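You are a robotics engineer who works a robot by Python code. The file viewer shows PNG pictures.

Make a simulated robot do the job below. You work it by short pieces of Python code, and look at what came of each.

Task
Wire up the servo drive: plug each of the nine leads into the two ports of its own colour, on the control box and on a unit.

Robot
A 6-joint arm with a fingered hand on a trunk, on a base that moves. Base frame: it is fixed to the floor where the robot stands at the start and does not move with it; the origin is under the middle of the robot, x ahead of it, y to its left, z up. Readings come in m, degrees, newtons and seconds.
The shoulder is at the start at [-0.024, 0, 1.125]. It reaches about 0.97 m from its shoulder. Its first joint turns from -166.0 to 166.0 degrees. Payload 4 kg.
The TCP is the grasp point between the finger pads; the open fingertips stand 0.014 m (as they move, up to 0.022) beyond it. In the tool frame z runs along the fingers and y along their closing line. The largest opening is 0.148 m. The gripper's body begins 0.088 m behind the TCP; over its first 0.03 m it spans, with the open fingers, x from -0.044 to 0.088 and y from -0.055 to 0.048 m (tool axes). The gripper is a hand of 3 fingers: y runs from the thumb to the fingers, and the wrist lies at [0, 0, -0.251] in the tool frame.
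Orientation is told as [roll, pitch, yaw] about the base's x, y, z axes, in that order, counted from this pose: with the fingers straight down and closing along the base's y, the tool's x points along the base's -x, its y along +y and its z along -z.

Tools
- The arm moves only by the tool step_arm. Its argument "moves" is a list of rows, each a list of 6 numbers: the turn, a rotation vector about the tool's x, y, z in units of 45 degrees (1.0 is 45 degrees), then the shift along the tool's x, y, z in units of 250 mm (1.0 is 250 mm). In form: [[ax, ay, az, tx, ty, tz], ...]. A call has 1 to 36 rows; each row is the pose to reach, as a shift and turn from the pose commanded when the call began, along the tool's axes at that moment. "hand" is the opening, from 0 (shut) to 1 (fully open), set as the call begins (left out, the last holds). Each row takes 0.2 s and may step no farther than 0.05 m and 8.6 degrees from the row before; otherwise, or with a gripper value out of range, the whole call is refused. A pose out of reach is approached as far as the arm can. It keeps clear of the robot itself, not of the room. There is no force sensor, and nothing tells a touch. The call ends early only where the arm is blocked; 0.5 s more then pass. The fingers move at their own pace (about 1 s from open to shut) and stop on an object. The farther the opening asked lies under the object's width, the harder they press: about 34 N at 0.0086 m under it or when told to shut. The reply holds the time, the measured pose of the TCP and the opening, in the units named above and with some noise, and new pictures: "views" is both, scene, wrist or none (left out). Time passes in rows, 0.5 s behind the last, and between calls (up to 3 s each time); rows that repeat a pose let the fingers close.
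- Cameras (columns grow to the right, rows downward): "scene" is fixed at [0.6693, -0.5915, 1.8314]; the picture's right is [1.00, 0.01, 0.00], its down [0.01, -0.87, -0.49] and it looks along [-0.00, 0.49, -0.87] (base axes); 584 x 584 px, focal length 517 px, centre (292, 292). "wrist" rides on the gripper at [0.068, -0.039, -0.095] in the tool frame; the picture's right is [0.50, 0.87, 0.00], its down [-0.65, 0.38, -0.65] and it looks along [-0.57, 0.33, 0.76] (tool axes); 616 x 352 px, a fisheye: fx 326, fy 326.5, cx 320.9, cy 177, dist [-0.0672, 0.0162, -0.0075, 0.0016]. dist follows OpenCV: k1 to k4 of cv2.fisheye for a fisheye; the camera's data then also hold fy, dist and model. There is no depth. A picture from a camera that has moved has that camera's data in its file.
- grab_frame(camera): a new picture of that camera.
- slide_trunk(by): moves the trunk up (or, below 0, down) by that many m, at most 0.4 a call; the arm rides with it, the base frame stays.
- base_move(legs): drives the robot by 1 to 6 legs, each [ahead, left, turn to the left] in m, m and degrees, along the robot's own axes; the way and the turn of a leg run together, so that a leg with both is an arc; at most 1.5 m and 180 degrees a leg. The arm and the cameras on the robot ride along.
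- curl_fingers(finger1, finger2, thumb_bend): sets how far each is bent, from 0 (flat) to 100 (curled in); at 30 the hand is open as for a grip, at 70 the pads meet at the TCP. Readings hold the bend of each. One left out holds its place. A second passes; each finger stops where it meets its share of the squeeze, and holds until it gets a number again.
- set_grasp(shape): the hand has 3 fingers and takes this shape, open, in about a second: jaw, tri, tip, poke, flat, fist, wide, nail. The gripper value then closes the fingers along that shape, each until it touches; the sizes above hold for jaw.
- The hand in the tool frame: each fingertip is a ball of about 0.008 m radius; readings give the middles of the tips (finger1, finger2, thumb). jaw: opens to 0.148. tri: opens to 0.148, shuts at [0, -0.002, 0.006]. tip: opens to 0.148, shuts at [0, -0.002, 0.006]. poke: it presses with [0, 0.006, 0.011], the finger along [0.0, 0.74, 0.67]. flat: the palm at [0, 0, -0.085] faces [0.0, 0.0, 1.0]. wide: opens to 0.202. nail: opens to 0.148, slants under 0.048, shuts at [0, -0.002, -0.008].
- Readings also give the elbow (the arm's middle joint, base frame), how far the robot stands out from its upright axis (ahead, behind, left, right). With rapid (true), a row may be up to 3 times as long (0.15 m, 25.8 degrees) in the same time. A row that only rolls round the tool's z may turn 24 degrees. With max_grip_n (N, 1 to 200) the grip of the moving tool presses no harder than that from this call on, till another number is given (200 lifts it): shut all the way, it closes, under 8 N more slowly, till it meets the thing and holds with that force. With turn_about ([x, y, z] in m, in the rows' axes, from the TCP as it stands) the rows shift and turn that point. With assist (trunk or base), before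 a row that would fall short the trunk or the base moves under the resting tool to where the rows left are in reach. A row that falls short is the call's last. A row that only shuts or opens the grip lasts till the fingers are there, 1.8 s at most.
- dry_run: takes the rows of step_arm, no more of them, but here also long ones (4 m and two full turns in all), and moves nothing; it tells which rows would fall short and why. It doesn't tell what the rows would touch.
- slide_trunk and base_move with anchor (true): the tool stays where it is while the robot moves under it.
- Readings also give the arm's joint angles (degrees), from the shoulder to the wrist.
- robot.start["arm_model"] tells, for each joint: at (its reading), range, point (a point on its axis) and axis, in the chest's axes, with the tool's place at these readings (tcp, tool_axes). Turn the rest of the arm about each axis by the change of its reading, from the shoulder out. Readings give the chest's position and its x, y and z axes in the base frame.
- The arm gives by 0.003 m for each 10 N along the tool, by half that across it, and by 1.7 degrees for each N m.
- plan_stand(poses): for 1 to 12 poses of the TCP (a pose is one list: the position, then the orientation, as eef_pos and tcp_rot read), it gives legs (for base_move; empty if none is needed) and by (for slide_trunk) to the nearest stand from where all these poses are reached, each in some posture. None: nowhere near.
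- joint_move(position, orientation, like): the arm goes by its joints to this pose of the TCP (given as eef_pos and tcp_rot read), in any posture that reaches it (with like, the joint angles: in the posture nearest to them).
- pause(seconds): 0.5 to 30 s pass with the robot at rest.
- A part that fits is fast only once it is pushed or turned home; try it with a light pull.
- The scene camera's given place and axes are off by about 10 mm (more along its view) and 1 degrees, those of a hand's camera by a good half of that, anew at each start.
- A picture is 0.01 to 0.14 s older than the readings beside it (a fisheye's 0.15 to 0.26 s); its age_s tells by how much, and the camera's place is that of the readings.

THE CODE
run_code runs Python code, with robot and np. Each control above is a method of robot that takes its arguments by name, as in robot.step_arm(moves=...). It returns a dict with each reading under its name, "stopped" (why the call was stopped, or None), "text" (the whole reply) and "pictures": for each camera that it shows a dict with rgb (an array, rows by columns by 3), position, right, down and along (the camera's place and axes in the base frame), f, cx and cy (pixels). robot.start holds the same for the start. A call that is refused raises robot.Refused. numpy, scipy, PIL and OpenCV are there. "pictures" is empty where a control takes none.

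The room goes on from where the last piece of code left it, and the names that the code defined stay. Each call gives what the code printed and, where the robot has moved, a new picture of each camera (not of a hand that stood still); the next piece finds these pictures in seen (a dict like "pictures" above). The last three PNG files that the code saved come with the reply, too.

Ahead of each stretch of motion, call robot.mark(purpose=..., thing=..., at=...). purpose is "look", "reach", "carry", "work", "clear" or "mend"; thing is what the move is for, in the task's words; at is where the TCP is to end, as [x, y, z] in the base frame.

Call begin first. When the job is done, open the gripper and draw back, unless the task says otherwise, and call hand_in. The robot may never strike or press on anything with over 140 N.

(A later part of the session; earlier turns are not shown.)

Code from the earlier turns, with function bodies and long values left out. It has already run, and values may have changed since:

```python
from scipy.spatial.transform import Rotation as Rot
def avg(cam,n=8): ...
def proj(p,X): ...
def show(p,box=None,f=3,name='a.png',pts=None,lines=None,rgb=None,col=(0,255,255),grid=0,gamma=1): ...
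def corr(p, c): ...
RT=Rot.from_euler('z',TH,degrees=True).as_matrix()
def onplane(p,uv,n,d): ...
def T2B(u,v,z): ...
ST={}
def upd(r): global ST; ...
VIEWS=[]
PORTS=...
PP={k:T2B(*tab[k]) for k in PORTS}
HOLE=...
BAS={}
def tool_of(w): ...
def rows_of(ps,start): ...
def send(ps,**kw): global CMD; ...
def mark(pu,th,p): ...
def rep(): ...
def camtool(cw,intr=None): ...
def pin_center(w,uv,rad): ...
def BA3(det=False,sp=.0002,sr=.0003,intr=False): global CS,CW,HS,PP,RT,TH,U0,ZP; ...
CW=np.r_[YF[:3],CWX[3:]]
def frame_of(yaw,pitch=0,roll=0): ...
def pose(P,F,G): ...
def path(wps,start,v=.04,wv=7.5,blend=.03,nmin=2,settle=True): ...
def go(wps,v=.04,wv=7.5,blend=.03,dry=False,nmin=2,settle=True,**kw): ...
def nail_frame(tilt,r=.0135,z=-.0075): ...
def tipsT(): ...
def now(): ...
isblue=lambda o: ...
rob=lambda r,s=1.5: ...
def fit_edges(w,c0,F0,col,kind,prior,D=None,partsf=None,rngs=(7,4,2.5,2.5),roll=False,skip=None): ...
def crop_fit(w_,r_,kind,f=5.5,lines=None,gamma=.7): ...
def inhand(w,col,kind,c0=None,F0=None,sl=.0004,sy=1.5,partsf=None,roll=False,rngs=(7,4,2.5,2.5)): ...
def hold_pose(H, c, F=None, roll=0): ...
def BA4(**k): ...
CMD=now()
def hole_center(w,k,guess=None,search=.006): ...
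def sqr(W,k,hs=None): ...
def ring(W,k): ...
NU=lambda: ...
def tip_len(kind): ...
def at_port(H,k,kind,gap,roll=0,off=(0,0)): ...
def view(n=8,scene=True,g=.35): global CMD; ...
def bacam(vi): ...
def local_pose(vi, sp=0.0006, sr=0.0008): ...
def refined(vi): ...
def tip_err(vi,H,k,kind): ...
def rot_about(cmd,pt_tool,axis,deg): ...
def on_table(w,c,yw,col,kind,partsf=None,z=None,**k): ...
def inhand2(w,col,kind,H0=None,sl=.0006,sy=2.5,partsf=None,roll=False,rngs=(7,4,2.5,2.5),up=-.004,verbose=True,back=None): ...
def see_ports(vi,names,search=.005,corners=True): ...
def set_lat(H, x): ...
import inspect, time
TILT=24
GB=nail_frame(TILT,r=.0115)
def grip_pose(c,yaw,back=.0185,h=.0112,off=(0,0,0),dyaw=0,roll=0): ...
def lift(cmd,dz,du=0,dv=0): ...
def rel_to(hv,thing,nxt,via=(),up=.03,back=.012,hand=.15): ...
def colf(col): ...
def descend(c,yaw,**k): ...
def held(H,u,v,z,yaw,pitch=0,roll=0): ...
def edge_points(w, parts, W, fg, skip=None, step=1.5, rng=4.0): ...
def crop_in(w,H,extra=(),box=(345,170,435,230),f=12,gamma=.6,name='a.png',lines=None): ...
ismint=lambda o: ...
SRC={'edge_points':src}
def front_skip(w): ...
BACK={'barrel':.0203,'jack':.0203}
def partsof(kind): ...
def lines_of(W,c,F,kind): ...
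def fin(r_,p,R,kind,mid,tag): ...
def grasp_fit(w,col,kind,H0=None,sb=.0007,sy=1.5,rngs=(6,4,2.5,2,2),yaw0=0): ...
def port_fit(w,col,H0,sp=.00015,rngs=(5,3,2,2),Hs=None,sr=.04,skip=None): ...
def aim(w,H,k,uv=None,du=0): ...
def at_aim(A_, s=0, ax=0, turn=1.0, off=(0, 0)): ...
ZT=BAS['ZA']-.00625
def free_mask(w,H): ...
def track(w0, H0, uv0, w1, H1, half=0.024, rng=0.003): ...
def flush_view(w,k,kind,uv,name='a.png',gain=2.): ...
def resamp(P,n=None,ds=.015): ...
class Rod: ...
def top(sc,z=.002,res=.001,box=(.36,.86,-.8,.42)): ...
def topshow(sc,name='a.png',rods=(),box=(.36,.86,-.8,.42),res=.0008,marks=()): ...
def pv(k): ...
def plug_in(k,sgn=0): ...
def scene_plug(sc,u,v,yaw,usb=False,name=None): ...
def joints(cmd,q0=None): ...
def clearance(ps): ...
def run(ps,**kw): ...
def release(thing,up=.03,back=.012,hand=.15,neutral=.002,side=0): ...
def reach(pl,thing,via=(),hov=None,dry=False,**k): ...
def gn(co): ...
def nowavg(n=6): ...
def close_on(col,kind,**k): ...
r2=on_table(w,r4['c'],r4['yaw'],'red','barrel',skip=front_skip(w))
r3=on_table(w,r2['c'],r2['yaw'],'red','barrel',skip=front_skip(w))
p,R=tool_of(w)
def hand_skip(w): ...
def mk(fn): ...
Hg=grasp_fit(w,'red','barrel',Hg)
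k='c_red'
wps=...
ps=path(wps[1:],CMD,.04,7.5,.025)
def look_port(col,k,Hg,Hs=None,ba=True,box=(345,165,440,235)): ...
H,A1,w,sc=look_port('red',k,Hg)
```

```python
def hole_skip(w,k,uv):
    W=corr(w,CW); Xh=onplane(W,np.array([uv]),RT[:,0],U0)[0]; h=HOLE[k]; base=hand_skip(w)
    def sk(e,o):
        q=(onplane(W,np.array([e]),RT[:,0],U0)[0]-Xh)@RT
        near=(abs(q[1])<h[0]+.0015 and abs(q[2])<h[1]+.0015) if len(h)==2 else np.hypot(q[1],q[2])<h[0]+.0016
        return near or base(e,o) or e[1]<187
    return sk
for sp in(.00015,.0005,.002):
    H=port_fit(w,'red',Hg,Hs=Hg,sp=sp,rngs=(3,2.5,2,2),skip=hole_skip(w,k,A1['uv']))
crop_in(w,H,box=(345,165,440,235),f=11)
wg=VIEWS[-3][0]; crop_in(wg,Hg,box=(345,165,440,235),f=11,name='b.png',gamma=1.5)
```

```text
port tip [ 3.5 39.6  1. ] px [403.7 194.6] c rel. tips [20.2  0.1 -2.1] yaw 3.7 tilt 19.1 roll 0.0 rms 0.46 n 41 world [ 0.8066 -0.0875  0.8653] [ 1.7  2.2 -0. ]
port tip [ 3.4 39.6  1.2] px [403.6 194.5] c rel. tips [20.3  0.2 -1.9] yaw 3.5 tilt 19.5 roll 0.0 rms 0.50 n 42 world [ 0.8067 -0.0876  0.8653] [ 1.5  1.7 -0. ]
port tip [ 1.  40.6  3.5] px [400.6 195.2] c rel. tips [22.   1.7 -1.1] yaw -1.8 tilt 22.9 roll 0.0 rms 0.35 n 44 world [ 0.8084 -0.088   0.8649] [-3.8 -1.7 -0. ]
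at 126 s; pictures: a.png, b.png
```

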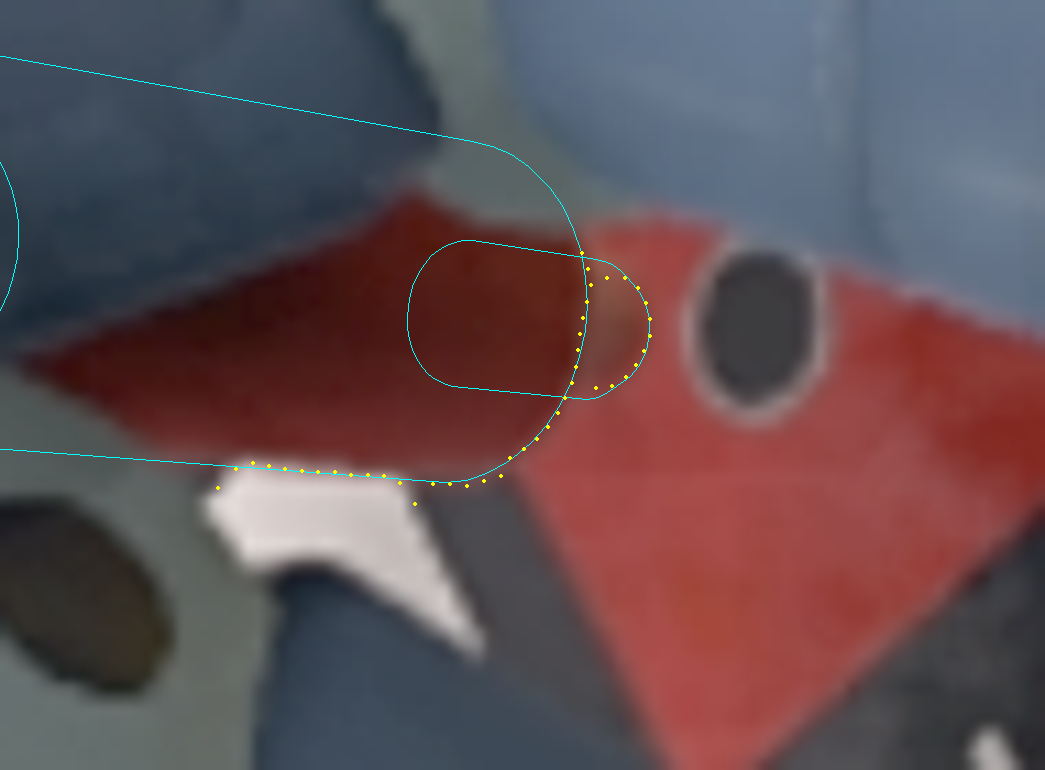

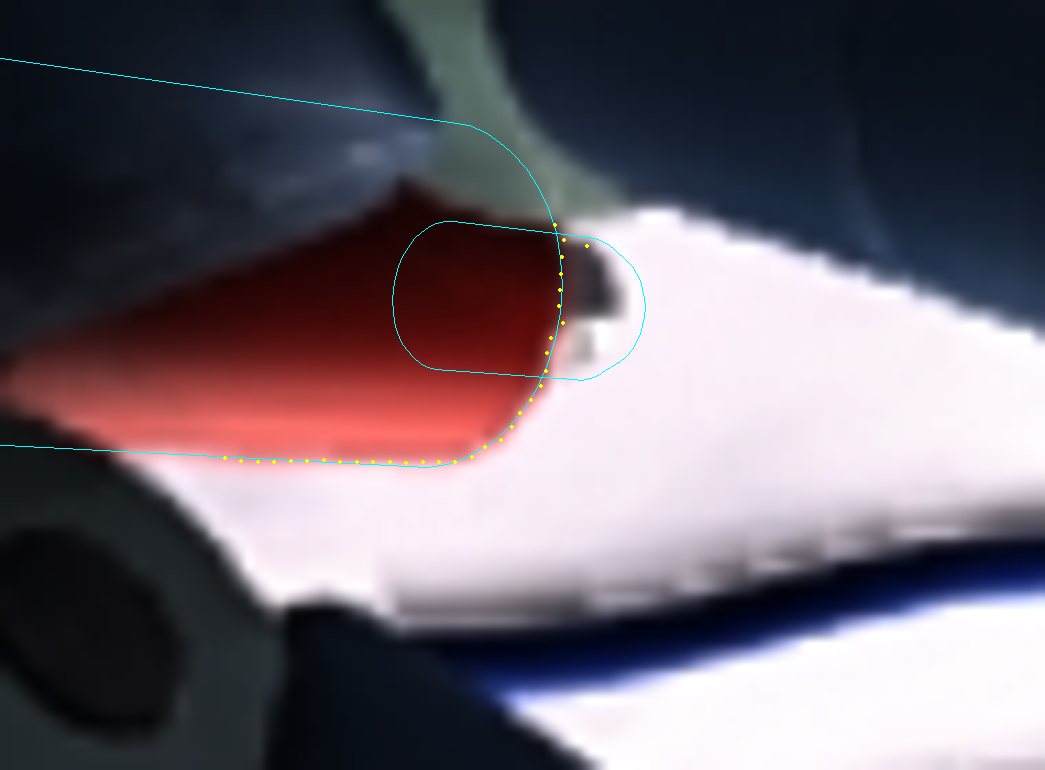

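```python
def free_fit(w,col,kind,Hs,bk=.022,sb=.003,sl=.0003,up=.0025,su=.0015,sy=6,yaw0=0,rngs=(3,2.5,2,2),skip=None,sr=.05):
    p,R=tool_of(w); mid=np.array(w['st']['fingertips'][:2]).mean(0)
    def prior(c,F):
        Ft=R.T@F; l=np.array([1.,0,0])-Ft[:,0]*Ft[0,0]; G=np.array([Ft[:,0],l,np.cross(Ft[:,0],l)]).T; q=(mid-R.T@(c-p))@G
        return [q[1]/sl,(q[2]-up)/su,(Ft[0,0]-np.radians(yaw0))/np.radians(sy),(q[0]+bk)/sb]+([Ft[0,2]/sr] if kind=='usb' else [])
    r_=fit_edges(w,p+R@Hs['ct'],R@Hs['Ft'],colf(col),kind,prior,partsf=partsof(kind),roll=kind=='usb',rngs=rngs,skip=skip or hand_skip(w))
    r_=fin(r_,p,R,kind,mid,'free'); r_['piv']=r_['ct']-r_['Ft'][:,0]*BACK[kind]; return r_
H=free_fit(w,'red','barrel',H,skip=hole_skip(w,k,A1['uv'])); H=free_fit(w,'red','barrel',H,skip=hole_skip(w,k,A1['uv']))
crop_in(w,H,box=(345,165,440,235),f=11)
Hq=free_fit(wg,'red','barrel',H,sy=2,skip=lambda e,o:ismint(o) or isblue(o) or (e[0]<364 and e[1]>192) or (e[0]>397 and e[1]>194));  crop_in(wg,Hq,box=(345,165,440,235),f=11,name='b.png',gamma=1.5)
Hq2=free_fit(VIEWS[47][0],'red','barrel',H,sy=2,rngs=(5,3,2,2))
```

```text
free tip [-0.3 42.1  5.4] px [400.7 195.2] c rel. tips [24.2  0.  -2.2] yaw -1.2 tilt 23.0 roll -0.0 rms 0.34 n 43 world [ 0.8105 -0.0896  0.8637] [-3.2 -1.8 -0.1]
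free tip [-0.3 42.2  5.4] px [400.8 195.2] c rel. tips [24.2  0.  -2.2] yaw -1.2 tilt 22.9 roll -0.0 rms 0.34 n 43 world [ 0.8105 -0.0896  0.8637] [-3.2 -1.7 -0. ]
free tip [-0.5 41.   6.3] px [398.2 193.1] c rel. tips [24.4  0.  -2.1] yaw -1.2 tilt 25.1 roll -0.0 rms 0.24 n 37 world [ 0.7003 -0.3137  0.8312] [-94.   -1.1  -0. ]
free tip [-1.2 41.1  5. ] px [397.9 196.3] c rel. tips [22. -0. -3.] yaw -1.3 tilt 22.7 roll 0.0 rms 0.22 n 46 world [0.6942 0.2335 0.8332] [76.8  1.1 -0. ]
at 126 s; pictures: a.png, b.png
```

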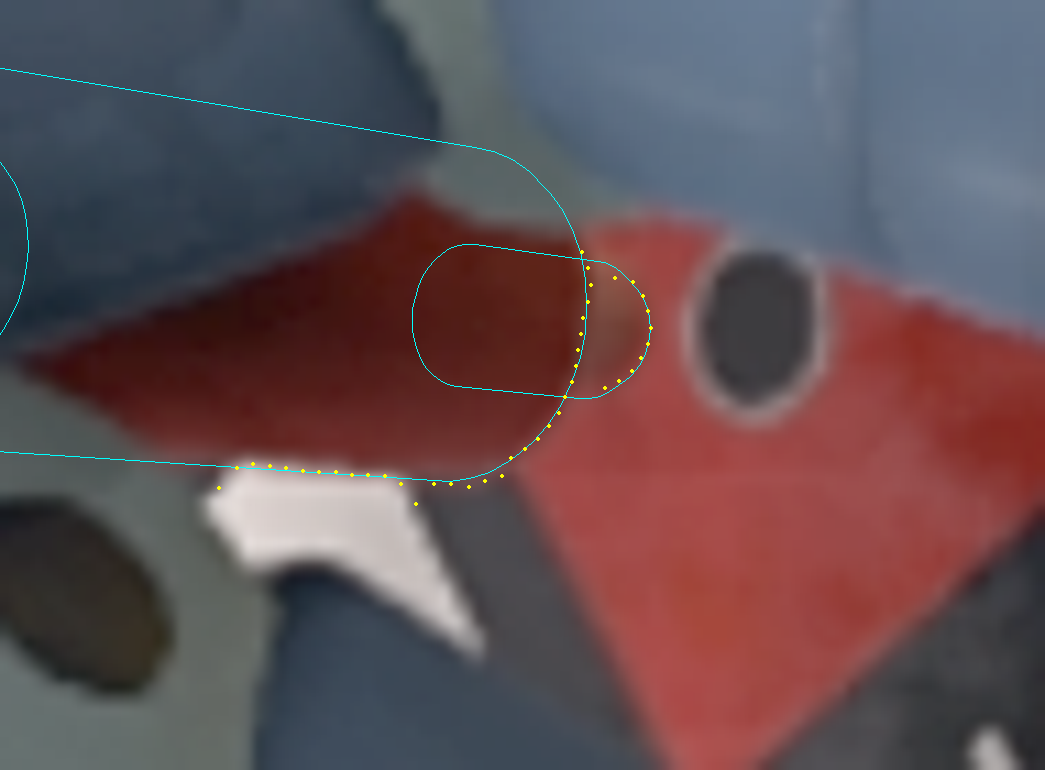

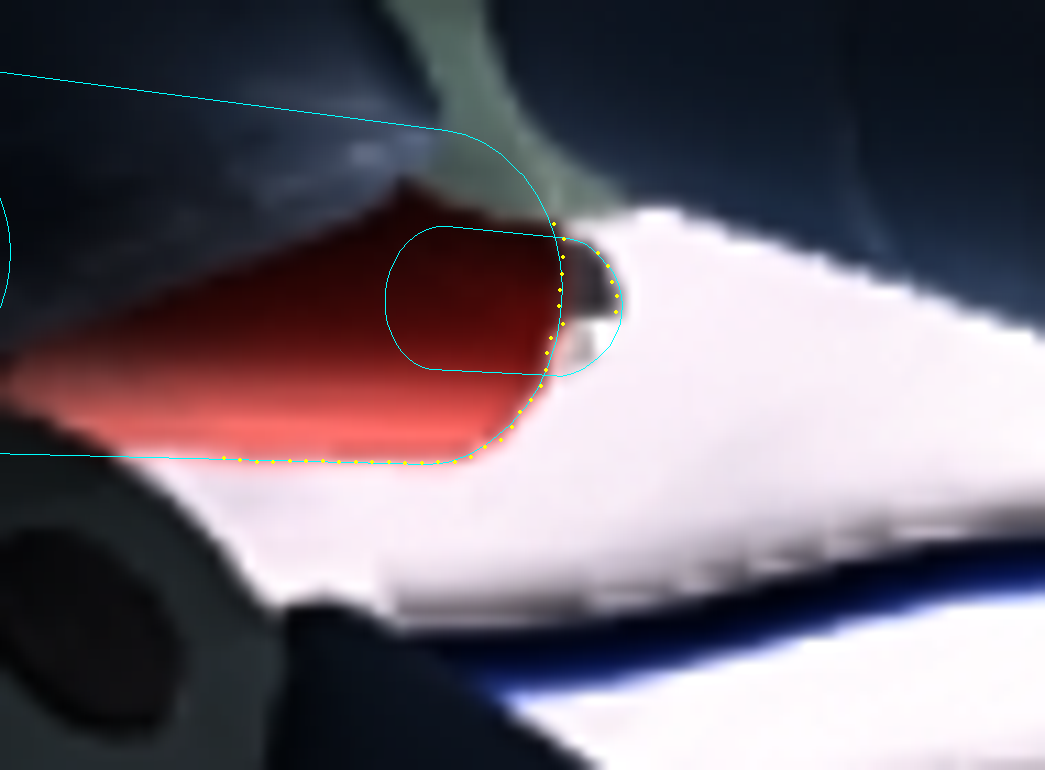

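```python
def along_sight(H,s_):
    o=camtool(CW)['position']; d=(H['tip']-o)/np.linalg.norm(H['tip']-o); G=dict(H); kind=H['kind']; L=tip_len(kind); G['tip']=H['tip']+s_*d
    back=H['tip']-H['Ft'][:,0]*((H['tip']-H['mid'])@H['Ft'][:,0]); ax=G['tip']-back; ax/=np.linalg.norm(ax); Rr=Rot.from_rotvec(np.cross(H['Ft'][:,0],ax)).as_matrix()
    G['Ft']=Rr@H['Ft']; G['ct']=G['tip']-ax*L; G['piv']=G['ct']-ax*BACK[kind]; return G
H=along_sight(H,-.0015); print(H['tip'].round(4)); Hp=H; wp=w
A0=aim(w,H,k,A1['uv'])
go([at_aim(A0,-.004)],v=.005,nmin=3)
vi,w,sc=view(16,False,None); rep(); uv=track(wp,Hp,A0['uv'],w,Hp)
H2=port_fit(w,'red',Hp,rngs=(2,1.5,1.5),skip=hole_skip(w,k,uv)); A1=aim(w,Hp,k,uv); print('tip px',proj(camtool(CW),Hp['tip']))
crop_in(w,H2,box=(345,165,440,235),f=11)
```

```text
[0.0004 0.0413 0.0044]
hole px [413.8 194.7] score 1.00 map off [ 0.  -0.6 -0.7] tip-hole [-8.67 -0.7   0.36] ray [ 0.77 -0.46 -0.43]
tcp(T) [ 0.7967 -0.0889  0.8535] err mm [-0.5 -0.7 -0. ] deg [-0.26  0.22 -0.07] q [1.1, 20.9, 0.0, 100.3, 1.0, 25.4, -2.0] bend [77.0, 77.0, 100.0] tips [[0.0083, 0.0009, -0.0145], [-0.007, -0.0003, -0.015], [0.0003, 0.0282, -0.0382]]
track 0.91 [0.05 0.6 ] [403.26 195.59]
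port tip [ 0.6 41.4  4.1] px [401.4 195.3] c rel. tips [23.   0.  -2.2] yaw -0.0 tilt 21.8 roll 0.0 rms 0.49 n 23 world [ 0.8145 -0.0881  0.8651] [ 0.3  0.1 -0.3]
hole px [403.3 195.6] score 1.00 map off [ 0.  -0.6 -0.1] tip-hole [-3.53  1.05  0.96] ray [ 0.78 -0.45 -0.43]
tip px [[400.7547764  195.22068929]]
at 127 s; pictures: scene, wrist, a.png
```

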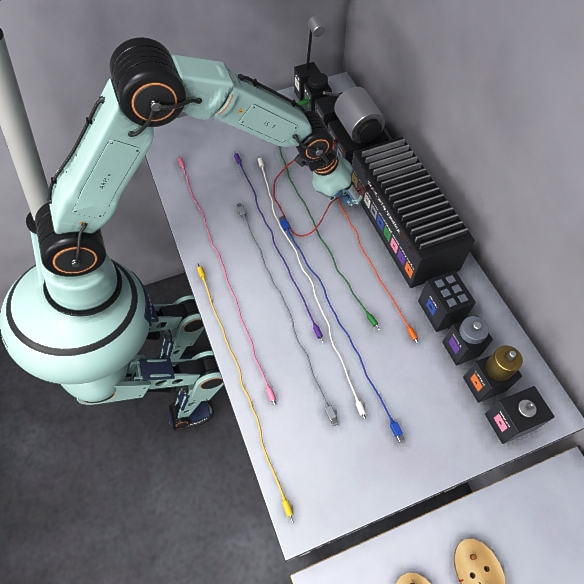

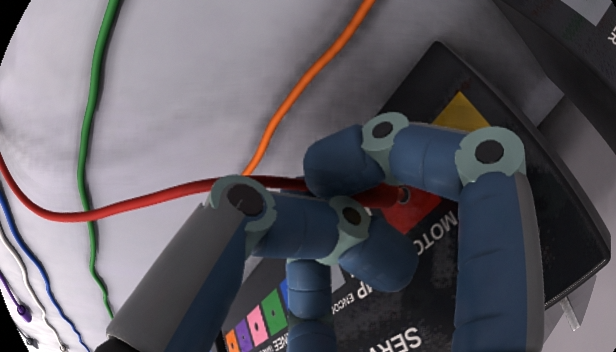

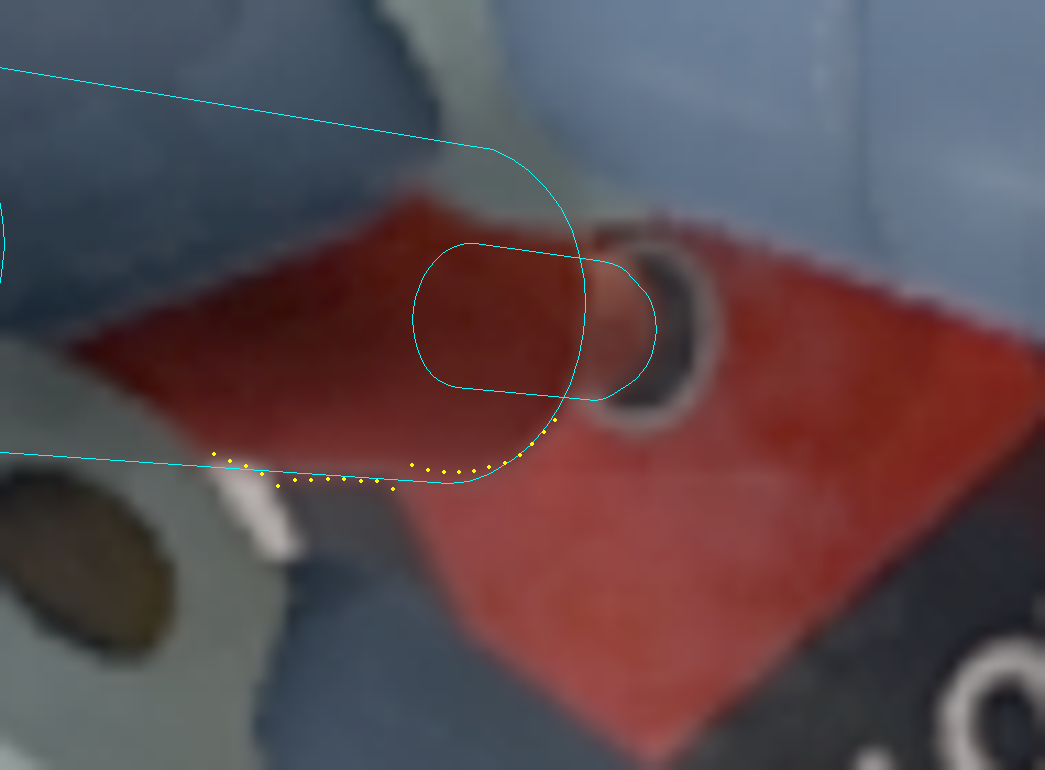

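```python
def enter(A_,thing,depth=.0042,over=.0013):
    mark('work',thing,at_aim(A_,0,.01)[0])
    send([at_aim(A_,-.0017),at_aim(A_,0),at_aim(A_,over),at_aim(A_,over,.001),at_aim(A_,over/2,depth*.65),at_aim(A_,.0003,depth*.95),at_aim(A_,.0003,depth)])
def state(tag,kind,gain=2.,name='a.png',n=16):
    vi,w,sc=view(n,True,None); rep(); uv=track(REF[0],REF[1],REF[2],w,REF[1]); d=pin_center(w,(381,130),10)-pin_center(REF[0],(384,130),10); print(tag,'DIP shift',d.round(1))
    flush_view(w,k,kind,uv,name,gain); return w,sc,uv
REF=(w,Hp,uv)
enter(A1,'red lead, press the plug into the control box')
w,sc,uv=state('entered','barrel')
```

```text
tcp(T) [ 0.8049 -0.0901  0.8515] err mm [-0.3 -0.7 -0.7] deg [-0.18  0.12 -0.06] q [1.3, 21.9, 0.0, 99.1, 1.6, 25.4, -2.7] bend [77.0, 77.0, 100.0] tips [[0.0075, 0.0004, -0.016], [-0.0078, -0.0002, -0.0165], [0.0003, 0.0282, -0.0382]]
track 0.86 [0.65 0.58] [396.5  195.84]
entered DIP shift [-1.1 -0.3]
flush centre rel. tips [28.4  1.6 -2.1]
at 129 s; pictures: scene, wrist, a.png
```

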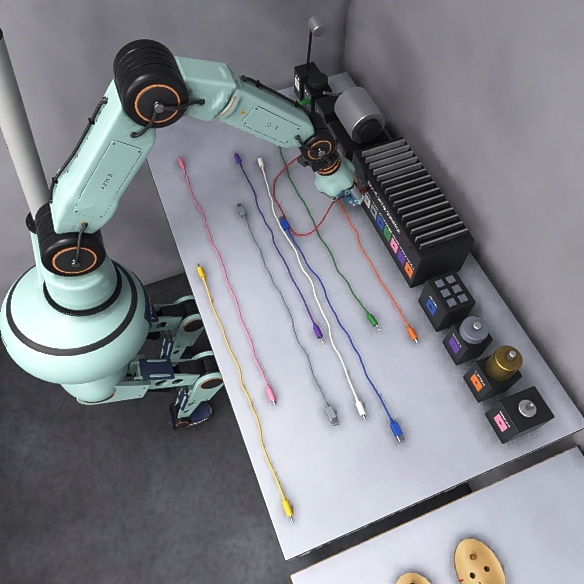

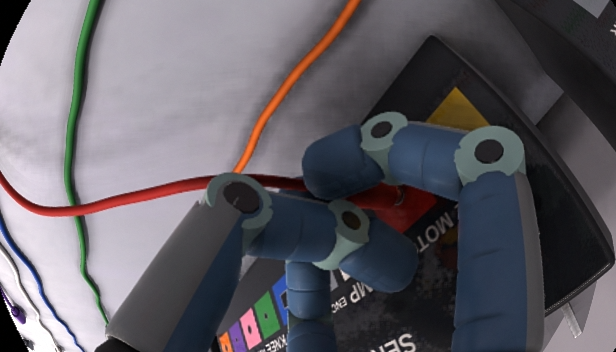

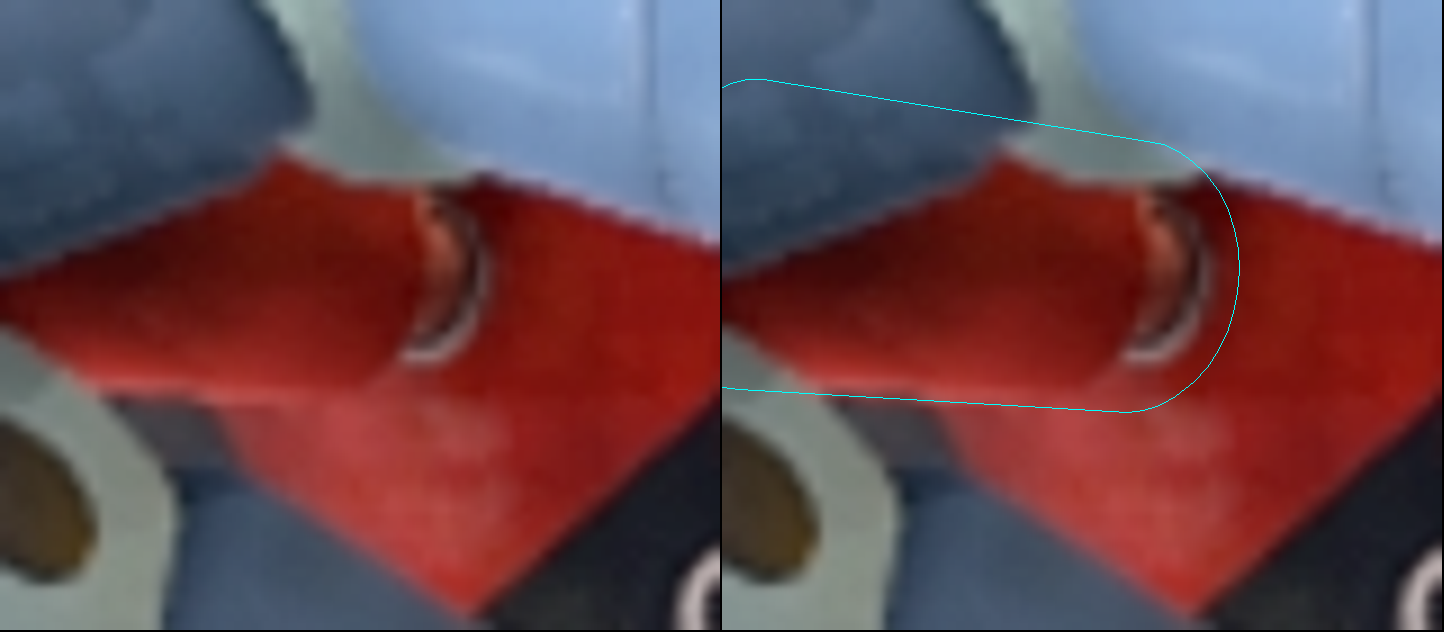

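```python
go([at_aim(A1,0,.0092+.0105,off=(.001,.0002))],v=.003,nmin=5)
w,sc,uv=state('pressed','barrel')
```

```text
tcp(T) [ 0.8157 -0.0891  0.8519] err mm [-4.7 -0.8 -0.7] deg [-0.13  0.07 -0.09] q [1.1, 23.4, 0.0, 96.4, 1.4, 26.6, -2.4] bend [79.0, 78.0, 100.0] tips [[0.0075, -0.0025, -0.018], [-0.0081, -0.0023, -0.0179], [0.0003, 0.0282, -0.0382]]
track 0.73 [0.54 0.25] [376.78 194.43]
pressed DIP shift [-1.   0.4]
flush centre rel. tips [20.6  0.6 -3.4]
at 131 s; pictures: scene, wrist, a.png
```

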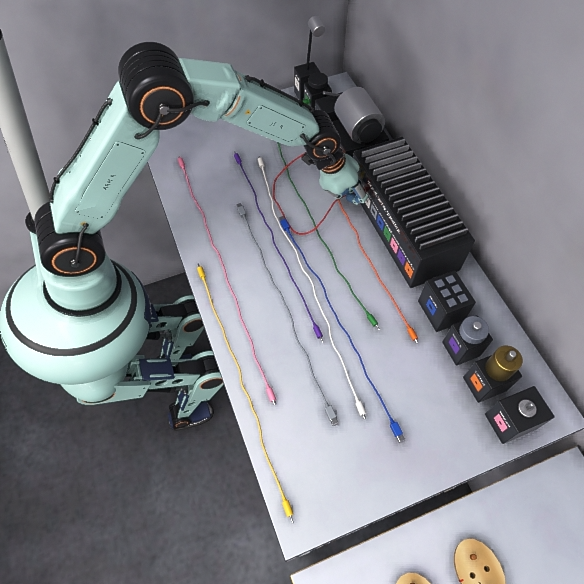

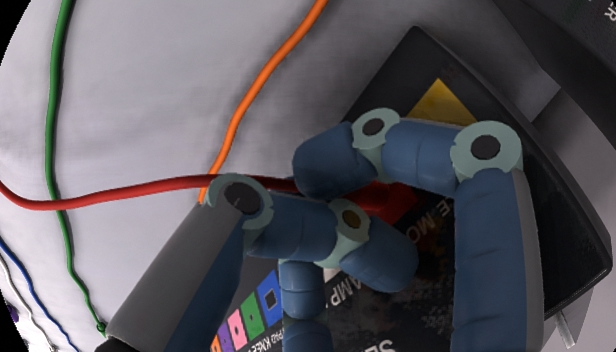

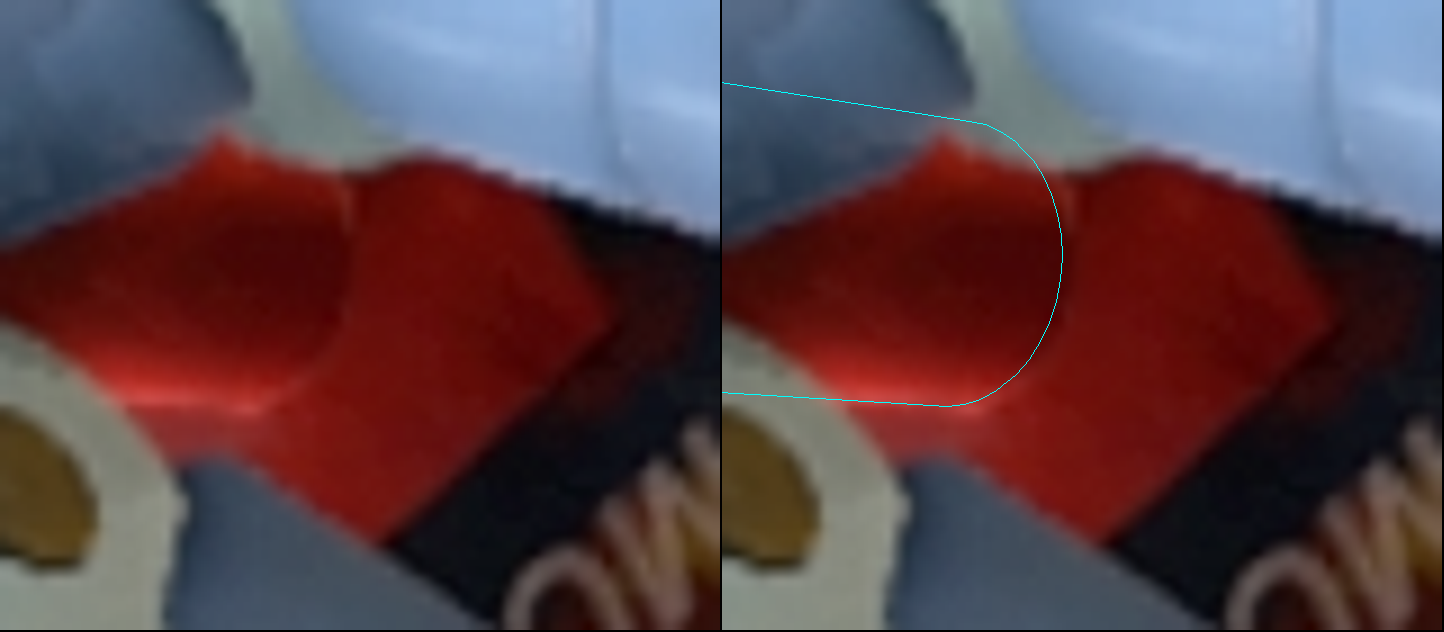

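```python
mark('work','red lead, light pull on the control box plug',at_aim(A1,0,.0072)[0])
go([at_aim(A1,0,.0092-.002,off=(.0008,0))],v=.006,nmin=4)
w,sc,uv=state('pulled','barrel')
sc=avg('scene',12); topshow(sc,'b.png',box=(.55,.86,-.45,.2),res=.00045)
```

```text
tcp(T) [ 0.8093 -0.0883  0.8524] err mm [1.4 0.2 0. ] deg [-0.12  0.11 -0.05] q [1.1, 22.3, 0.0, 98.1, 1.4, 25.9, -2.4] bend [77.0, 77.0, 100.0] tips [[0.0087, 0.0008, -0.0154], [-0.0081, 0.0009, -0.0146], [0.0003, 0.0282, -0.0382]]
track 0.81 [ 1.02 -0.07] [385.95 194.43]
pulled DIP shift [1.3 0.7]
flush centre rel. tips [22.8 -0.3 -2.8]
at 132 s; pictures: scene, wrist, a.png, b.png
```

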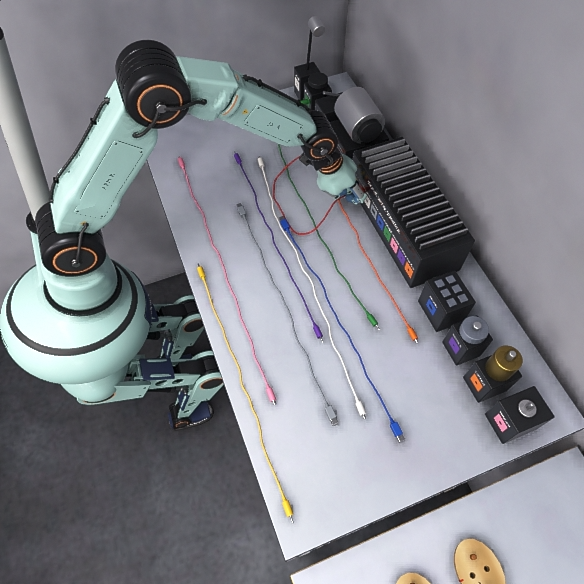

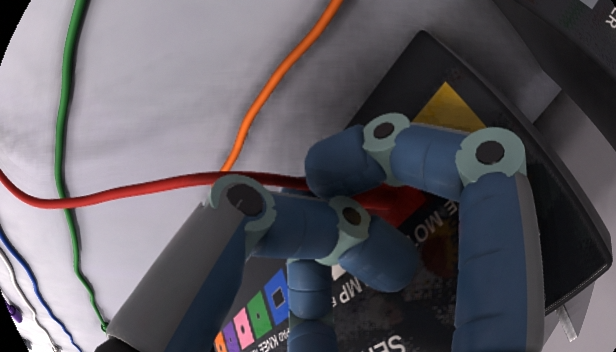

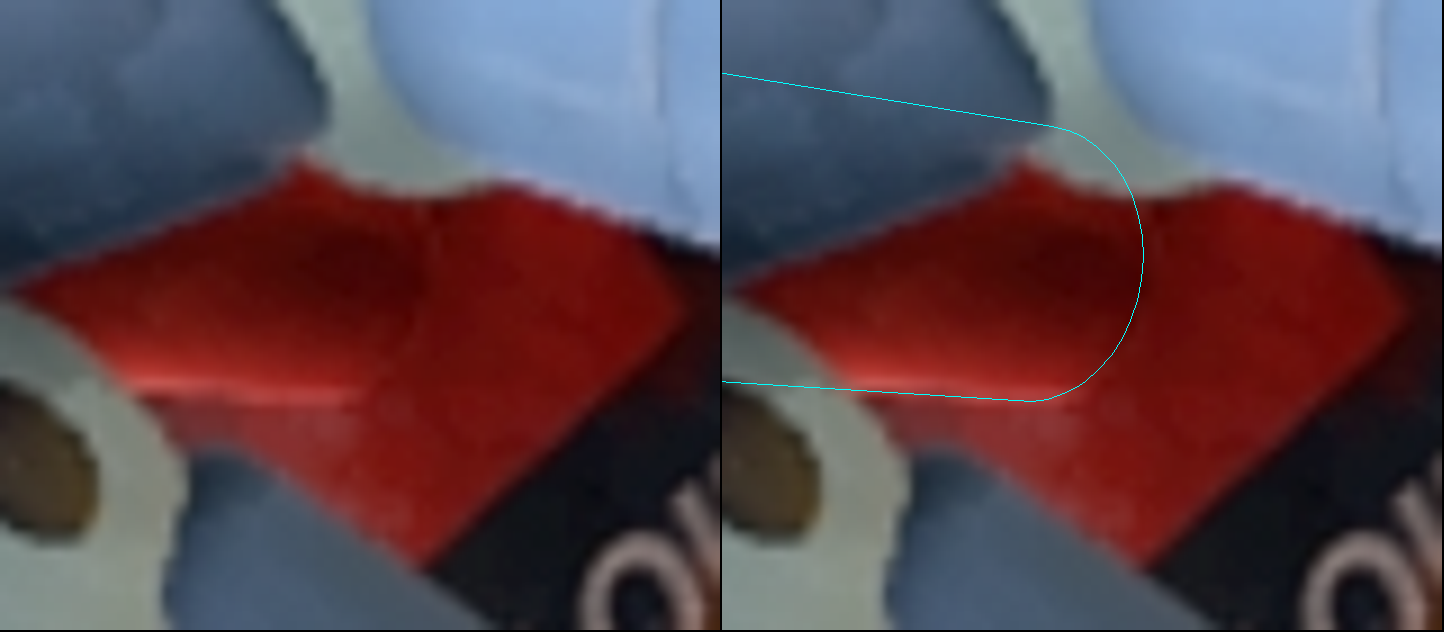

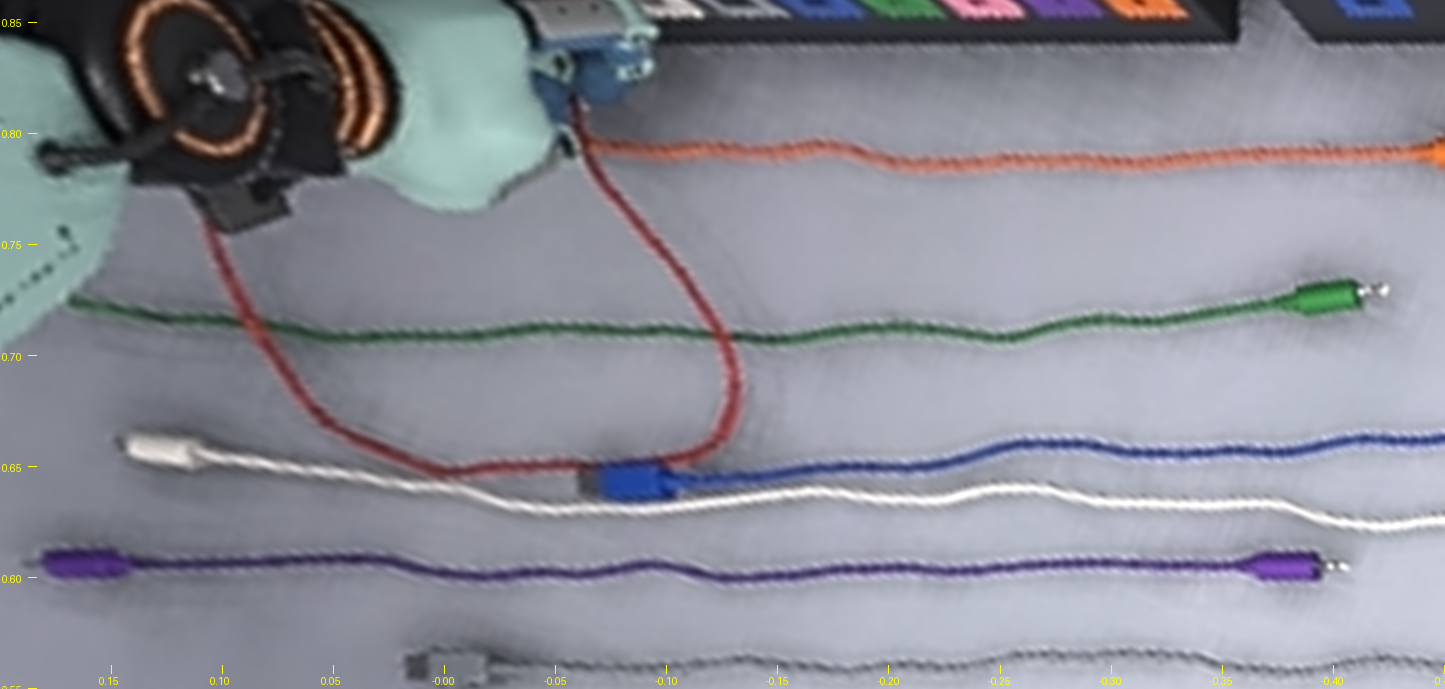

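```python
ZT=BAS['ZA']-.00625; EU,EV=RT[:,0],RT[:,1]; HP=ZP-ZT
pr=scene_plug(sc,.726,-.398,-84)
wq=[v[0] for v in VIEWS if abs(v[0]['st']['clock']-122.3)<.6][-1]; pg=on_table(wq,pr['c'],pr['yaw'],'green','jack',skip=front_skip(wq))
release('red lead, control box plug')
reach(pg,'green lead, right plug',via=[pose(T2B(.75,-.22,.915),frame_of(-35),GB)],back=.0195,h=.0089)
vi,w,sc=view(10); r2=on_table(w,pg['c'],pg['yaw'],'green','jack',skip=front_skip(w)); r2['kind']='jack'
crop_in(w,r2,box=(250,90,420,220),f=6,gamma=.8); print(tipsT())
```

```text
scene plug [ 0.7256 -0.4002] yaw -83.4 ncc 0.90
green on table [ 0.726  -0.4028  0.8262] -81.7 rms 0.38 n 53
clear: box 0.026 table 0.023 wall 0.416 rows 15
tcp(T) [ 0.7311 -0.3754  0.8414] err mm [ 0.1 -0.3  0.8] deg [-0.17  0.27  0.04] q [21.3, 29.1, 0.0, 89.5, -26.0, 42.0, 79.4] bend [69.0, 70.0, 96.0] tips [[0.0176, 0.01, -0.0083], [-0.0166, 0.0088, -0.009], [0.0005, 0.0234, -0.0353]]
green on table [ 0.7264 -0.3995  0.8262] -82.0 rms 0.36 n 40
[[0.7494, -0.3785, 0.033], [0.7153, -0.3821, 0.0334]]
at 138 s; pictures: scene, wrist, a.png
```

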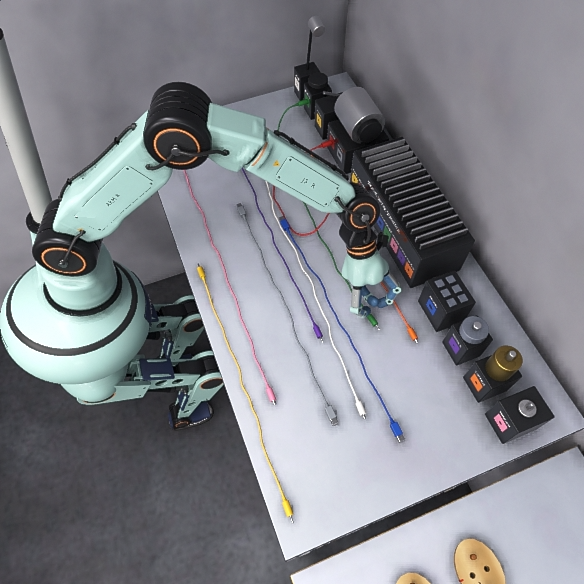

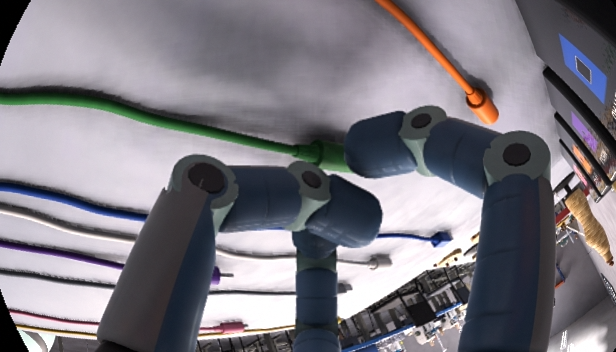

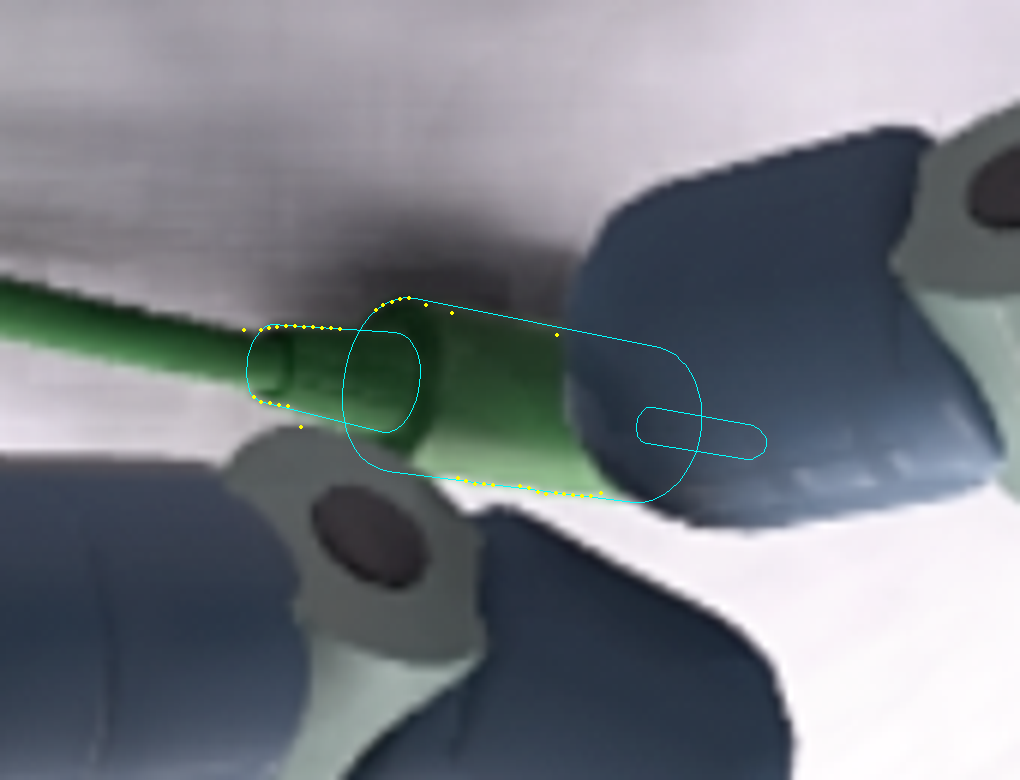

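```python
def grab(r2,col,kind,back=.0195,h=.0087,off=(0,0,0),**k):
    g=descend(r2['c'],r2['yaw'],back=back,h=h,off=off,**k); print(tipsT()); p,R=now()
    print('before',[((p+R@np.array(t)-r2['c'])@frame_of(r2['yaw'])*1000).round(1).tolist() for t in ST['fingertips'][:2]])
    upd(robot.curl_fingers(finger1=100,finger2=100)); rep()
    vi,w,sc=view(14,False,None); mid=np.array(ST['fingertips'][:2]).mean(0); F0=nail_frame(TILT-1)[1]; bk=BACK[kind]+.002
    H=free_fit(w,col,kind,dict(Ft=F0,ct=mid+F0@[bk,0,-.0024]),bk=bk,sb=.002,sy=1.5,rngs=(6,4,2.5,2,2))
    crop_in(w,H,box=(330,155,440,235),f=9,gamma=.8,lines=lines_of(H['W'],H['c'],H['F'],kind)); return H,w
Hg,wg=grab(r2,'green','jack')
```

```text
[[0.7416, -0.3818, 0.0108], [0.7076, -0.3852, 0.011]]
before [[-15.4, 17.5, 4.5], [-16.8, -16.7, 4.8]]
tcp(T) [ 0.7234 -0.3786  0.8191] err mm [-0.1 -0.6 -0.3] deg [-0.28  0.2  -0.05] q [21.7, 30.4, 0.0, 91.6, -27.7, 39.0, 81.8] bend [77.0, 77.0, 100.0] tips [[0.0078, 0.001, -0.0149], [-0.0083, 0.0003, -0.0153], [-0.0004, 0.0273, -0.0394]]
free tip [-0.7 43.7  5. ] px [403.1 197.7] c rel. tips [21.1 -0.  -3.3] yaw -0.5 tilt 21.0 roll 0.0 rms 0.26 n 36 world [ 0.7251 -0.3941  0.831 ] [-82.5   3.2  -0.2]
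at 141 s; pictures: scene, wrist, a.png
```

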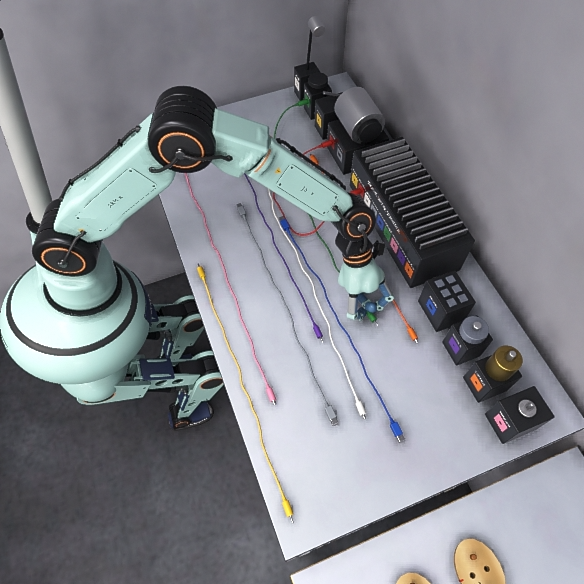

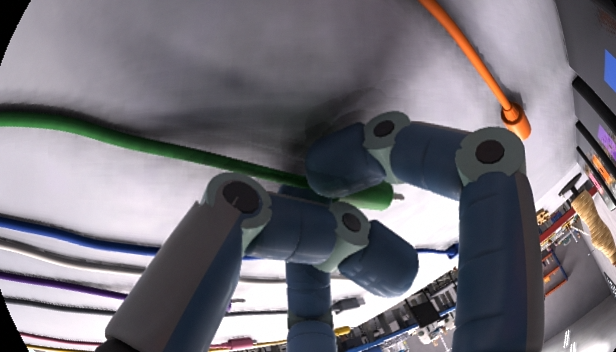

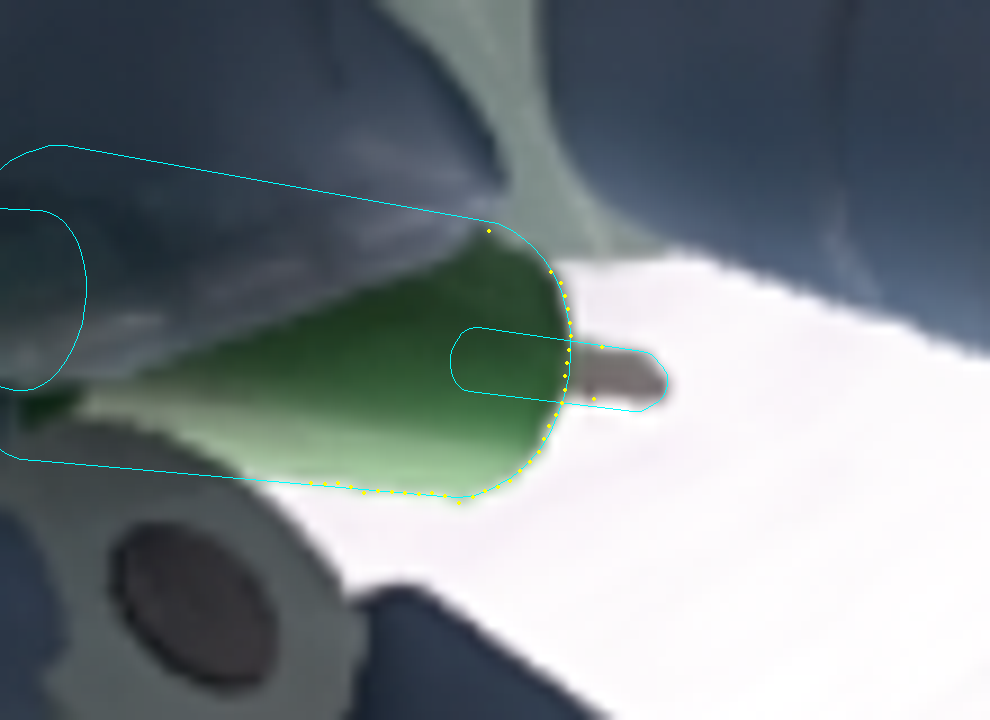

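```python
def carry(H,k,thing,via,gap=.011,roll=0,dry=False,pre=.03):
    kind=H['kind']; wps=[held(H,q[0],q[1],ZT+q[2],q[3],0,roll*(q[4] if len(q)>4 else 0)) for q in via]+[at_port(H,k,kind,pre,roll=roll,off=(0,.003)),at_port(H,k,kind,gap,roll=roll)]
    ps=path(wps,CMD,.04,7.5,.025); clearance(ps)
    if dry:
        for i in range(0,len(ps),36): print(robot.dry_run(moves=rows_of(ps[i:i+36],CMD))['text'][:400])
        return
    mark('carry',thing,at_port(H,k,kind,-.009,roll=roll)[0]); run(ps); rep()
def look_port(col,k,Hg,box=(345,165,440,235),sp=.0003):
    vi,w,sc=view(20,True); see_ports(vi,[a for a in PORTS if a not in DONE]); BA4()
    uv,s_,Xc=hole_center(w,k,search=.004); sk=hole_skip(w,k,uv)
    H=port_fit(w,col,Hg,sp=sp,skip=sk); H=port_fit(w,col,Hg,Hs=H,sp=sp,skip=sk,rngs=(2,1.5,1.5)); Hf=free_fit(w,col,Hg['kind'],H,bk=(Hg['ct']-Hg['mid'])@Hg['Ft'][:,0],sb=.0015,skip=sk)
    A_=aim(w,H,k,uv); print('score',s_); crop_in(w,H,[ring(corr(w,CW),k)-proj(corr(w,CW),PP[k])+uv],lines=lines_of(H['W'],H['c'],H['F'],H['kind']),box=box,f=11)
    return H,A_,w,sc
DONE=['u_green','u_red','c_red']
k='c_green'; carry(Hg,k,'green lead, plug to the control box',[(.728,-.385,.04,-82),(.735,-.29,.065,-70),(.76,-.225,.06,-35)])
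H,A0,w,sc=look_port('green',k,Hg); topshow(sc,'b.png',box=(.5,.86,-.7,.3),res=.0007)
```

```text
clear: box 0.032 table 0.013 wall 0.502 rows 17
tcp(T) [ 0.7878 -0.2268  0.8528] err mm [ 1.2  1.  -0.2] deg [ 0.01  0.09 -0.04] q [17.3, 23.2, 0.0, 96.9, 18.7, 30.1, -31.3] bend [77.0, 77.0, 100.0] tips [[0.0092, 0.0018, -0.014], [-0.0083, 0.0003, -0.0153], [-0.0004, 0.0273, -0.0394]]
['u_bl 0.89 [0.7 1.1]', 'c_pur 0.77 [-0.5  0.8]', 'c_green 0.97 [-1.3  0.5]', 'c_grey 0.83 [-1.1 -0.1]', 'c_wh+ 0.86 [-1.3  0.4]']
cost 139.3 n 535 CW [ 0.0012  0.0018  0.0028 -0.0003  0.0035 -0.0033] sd [0.0002 0.0007 0.0007 0.0007 0.0009 0.0008]
  TH 22.07 U0 0.8405 ZP 0.8638 ZA 0.8258 [0.001  0.0004 0.0009 0.0009] stand [-0.0016 -0.0032  0.0042  0.0053 -0.0039  0.0108] intr [0. 0. 0.] HS 0.01458 pitch 0.03491
port tip [-1.2 44.3  3.3] px [404.  201.9] c rel. tips [20.4 -0.6 -3.2] yaw -1.3 tilt 18.5 roll 0.0 rms 0.29 n 40 world [ 0.8031 -0.2283  0.8646] [-0.8  2.5  0. ]
port tip [-1.2 44.3  3.3] px [404.  201.9] c rel. tips [20.4 -0.6 -3.2] yaw -1.2 tilt 18.5 roll -0.0 rms 0.27 n 41 world [ 0.8031 -0.2283  0.8646] [-0.8  2.5  0.1]
free tip [-1.1 44.1  2.9] px [404.  202.2] c rel. tips [20.1 -0.  -3.5] yaw -1.8 tilt 17.9 roll -0.0 rms 0.23 n 41 world [ 0.8029 -0.2279  0.8645] [-1.4  3.1  0.1]
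hole px [415.4 202.7] score 1.00 map off [-0.  -0.6  0.4] tip-hole [-11.01   1.28   1.53] ray [ 0.8  -0.44 -0.41]
score 0.9665196
at 144 s; pictures: scene, wrist, a.png, b.png
```

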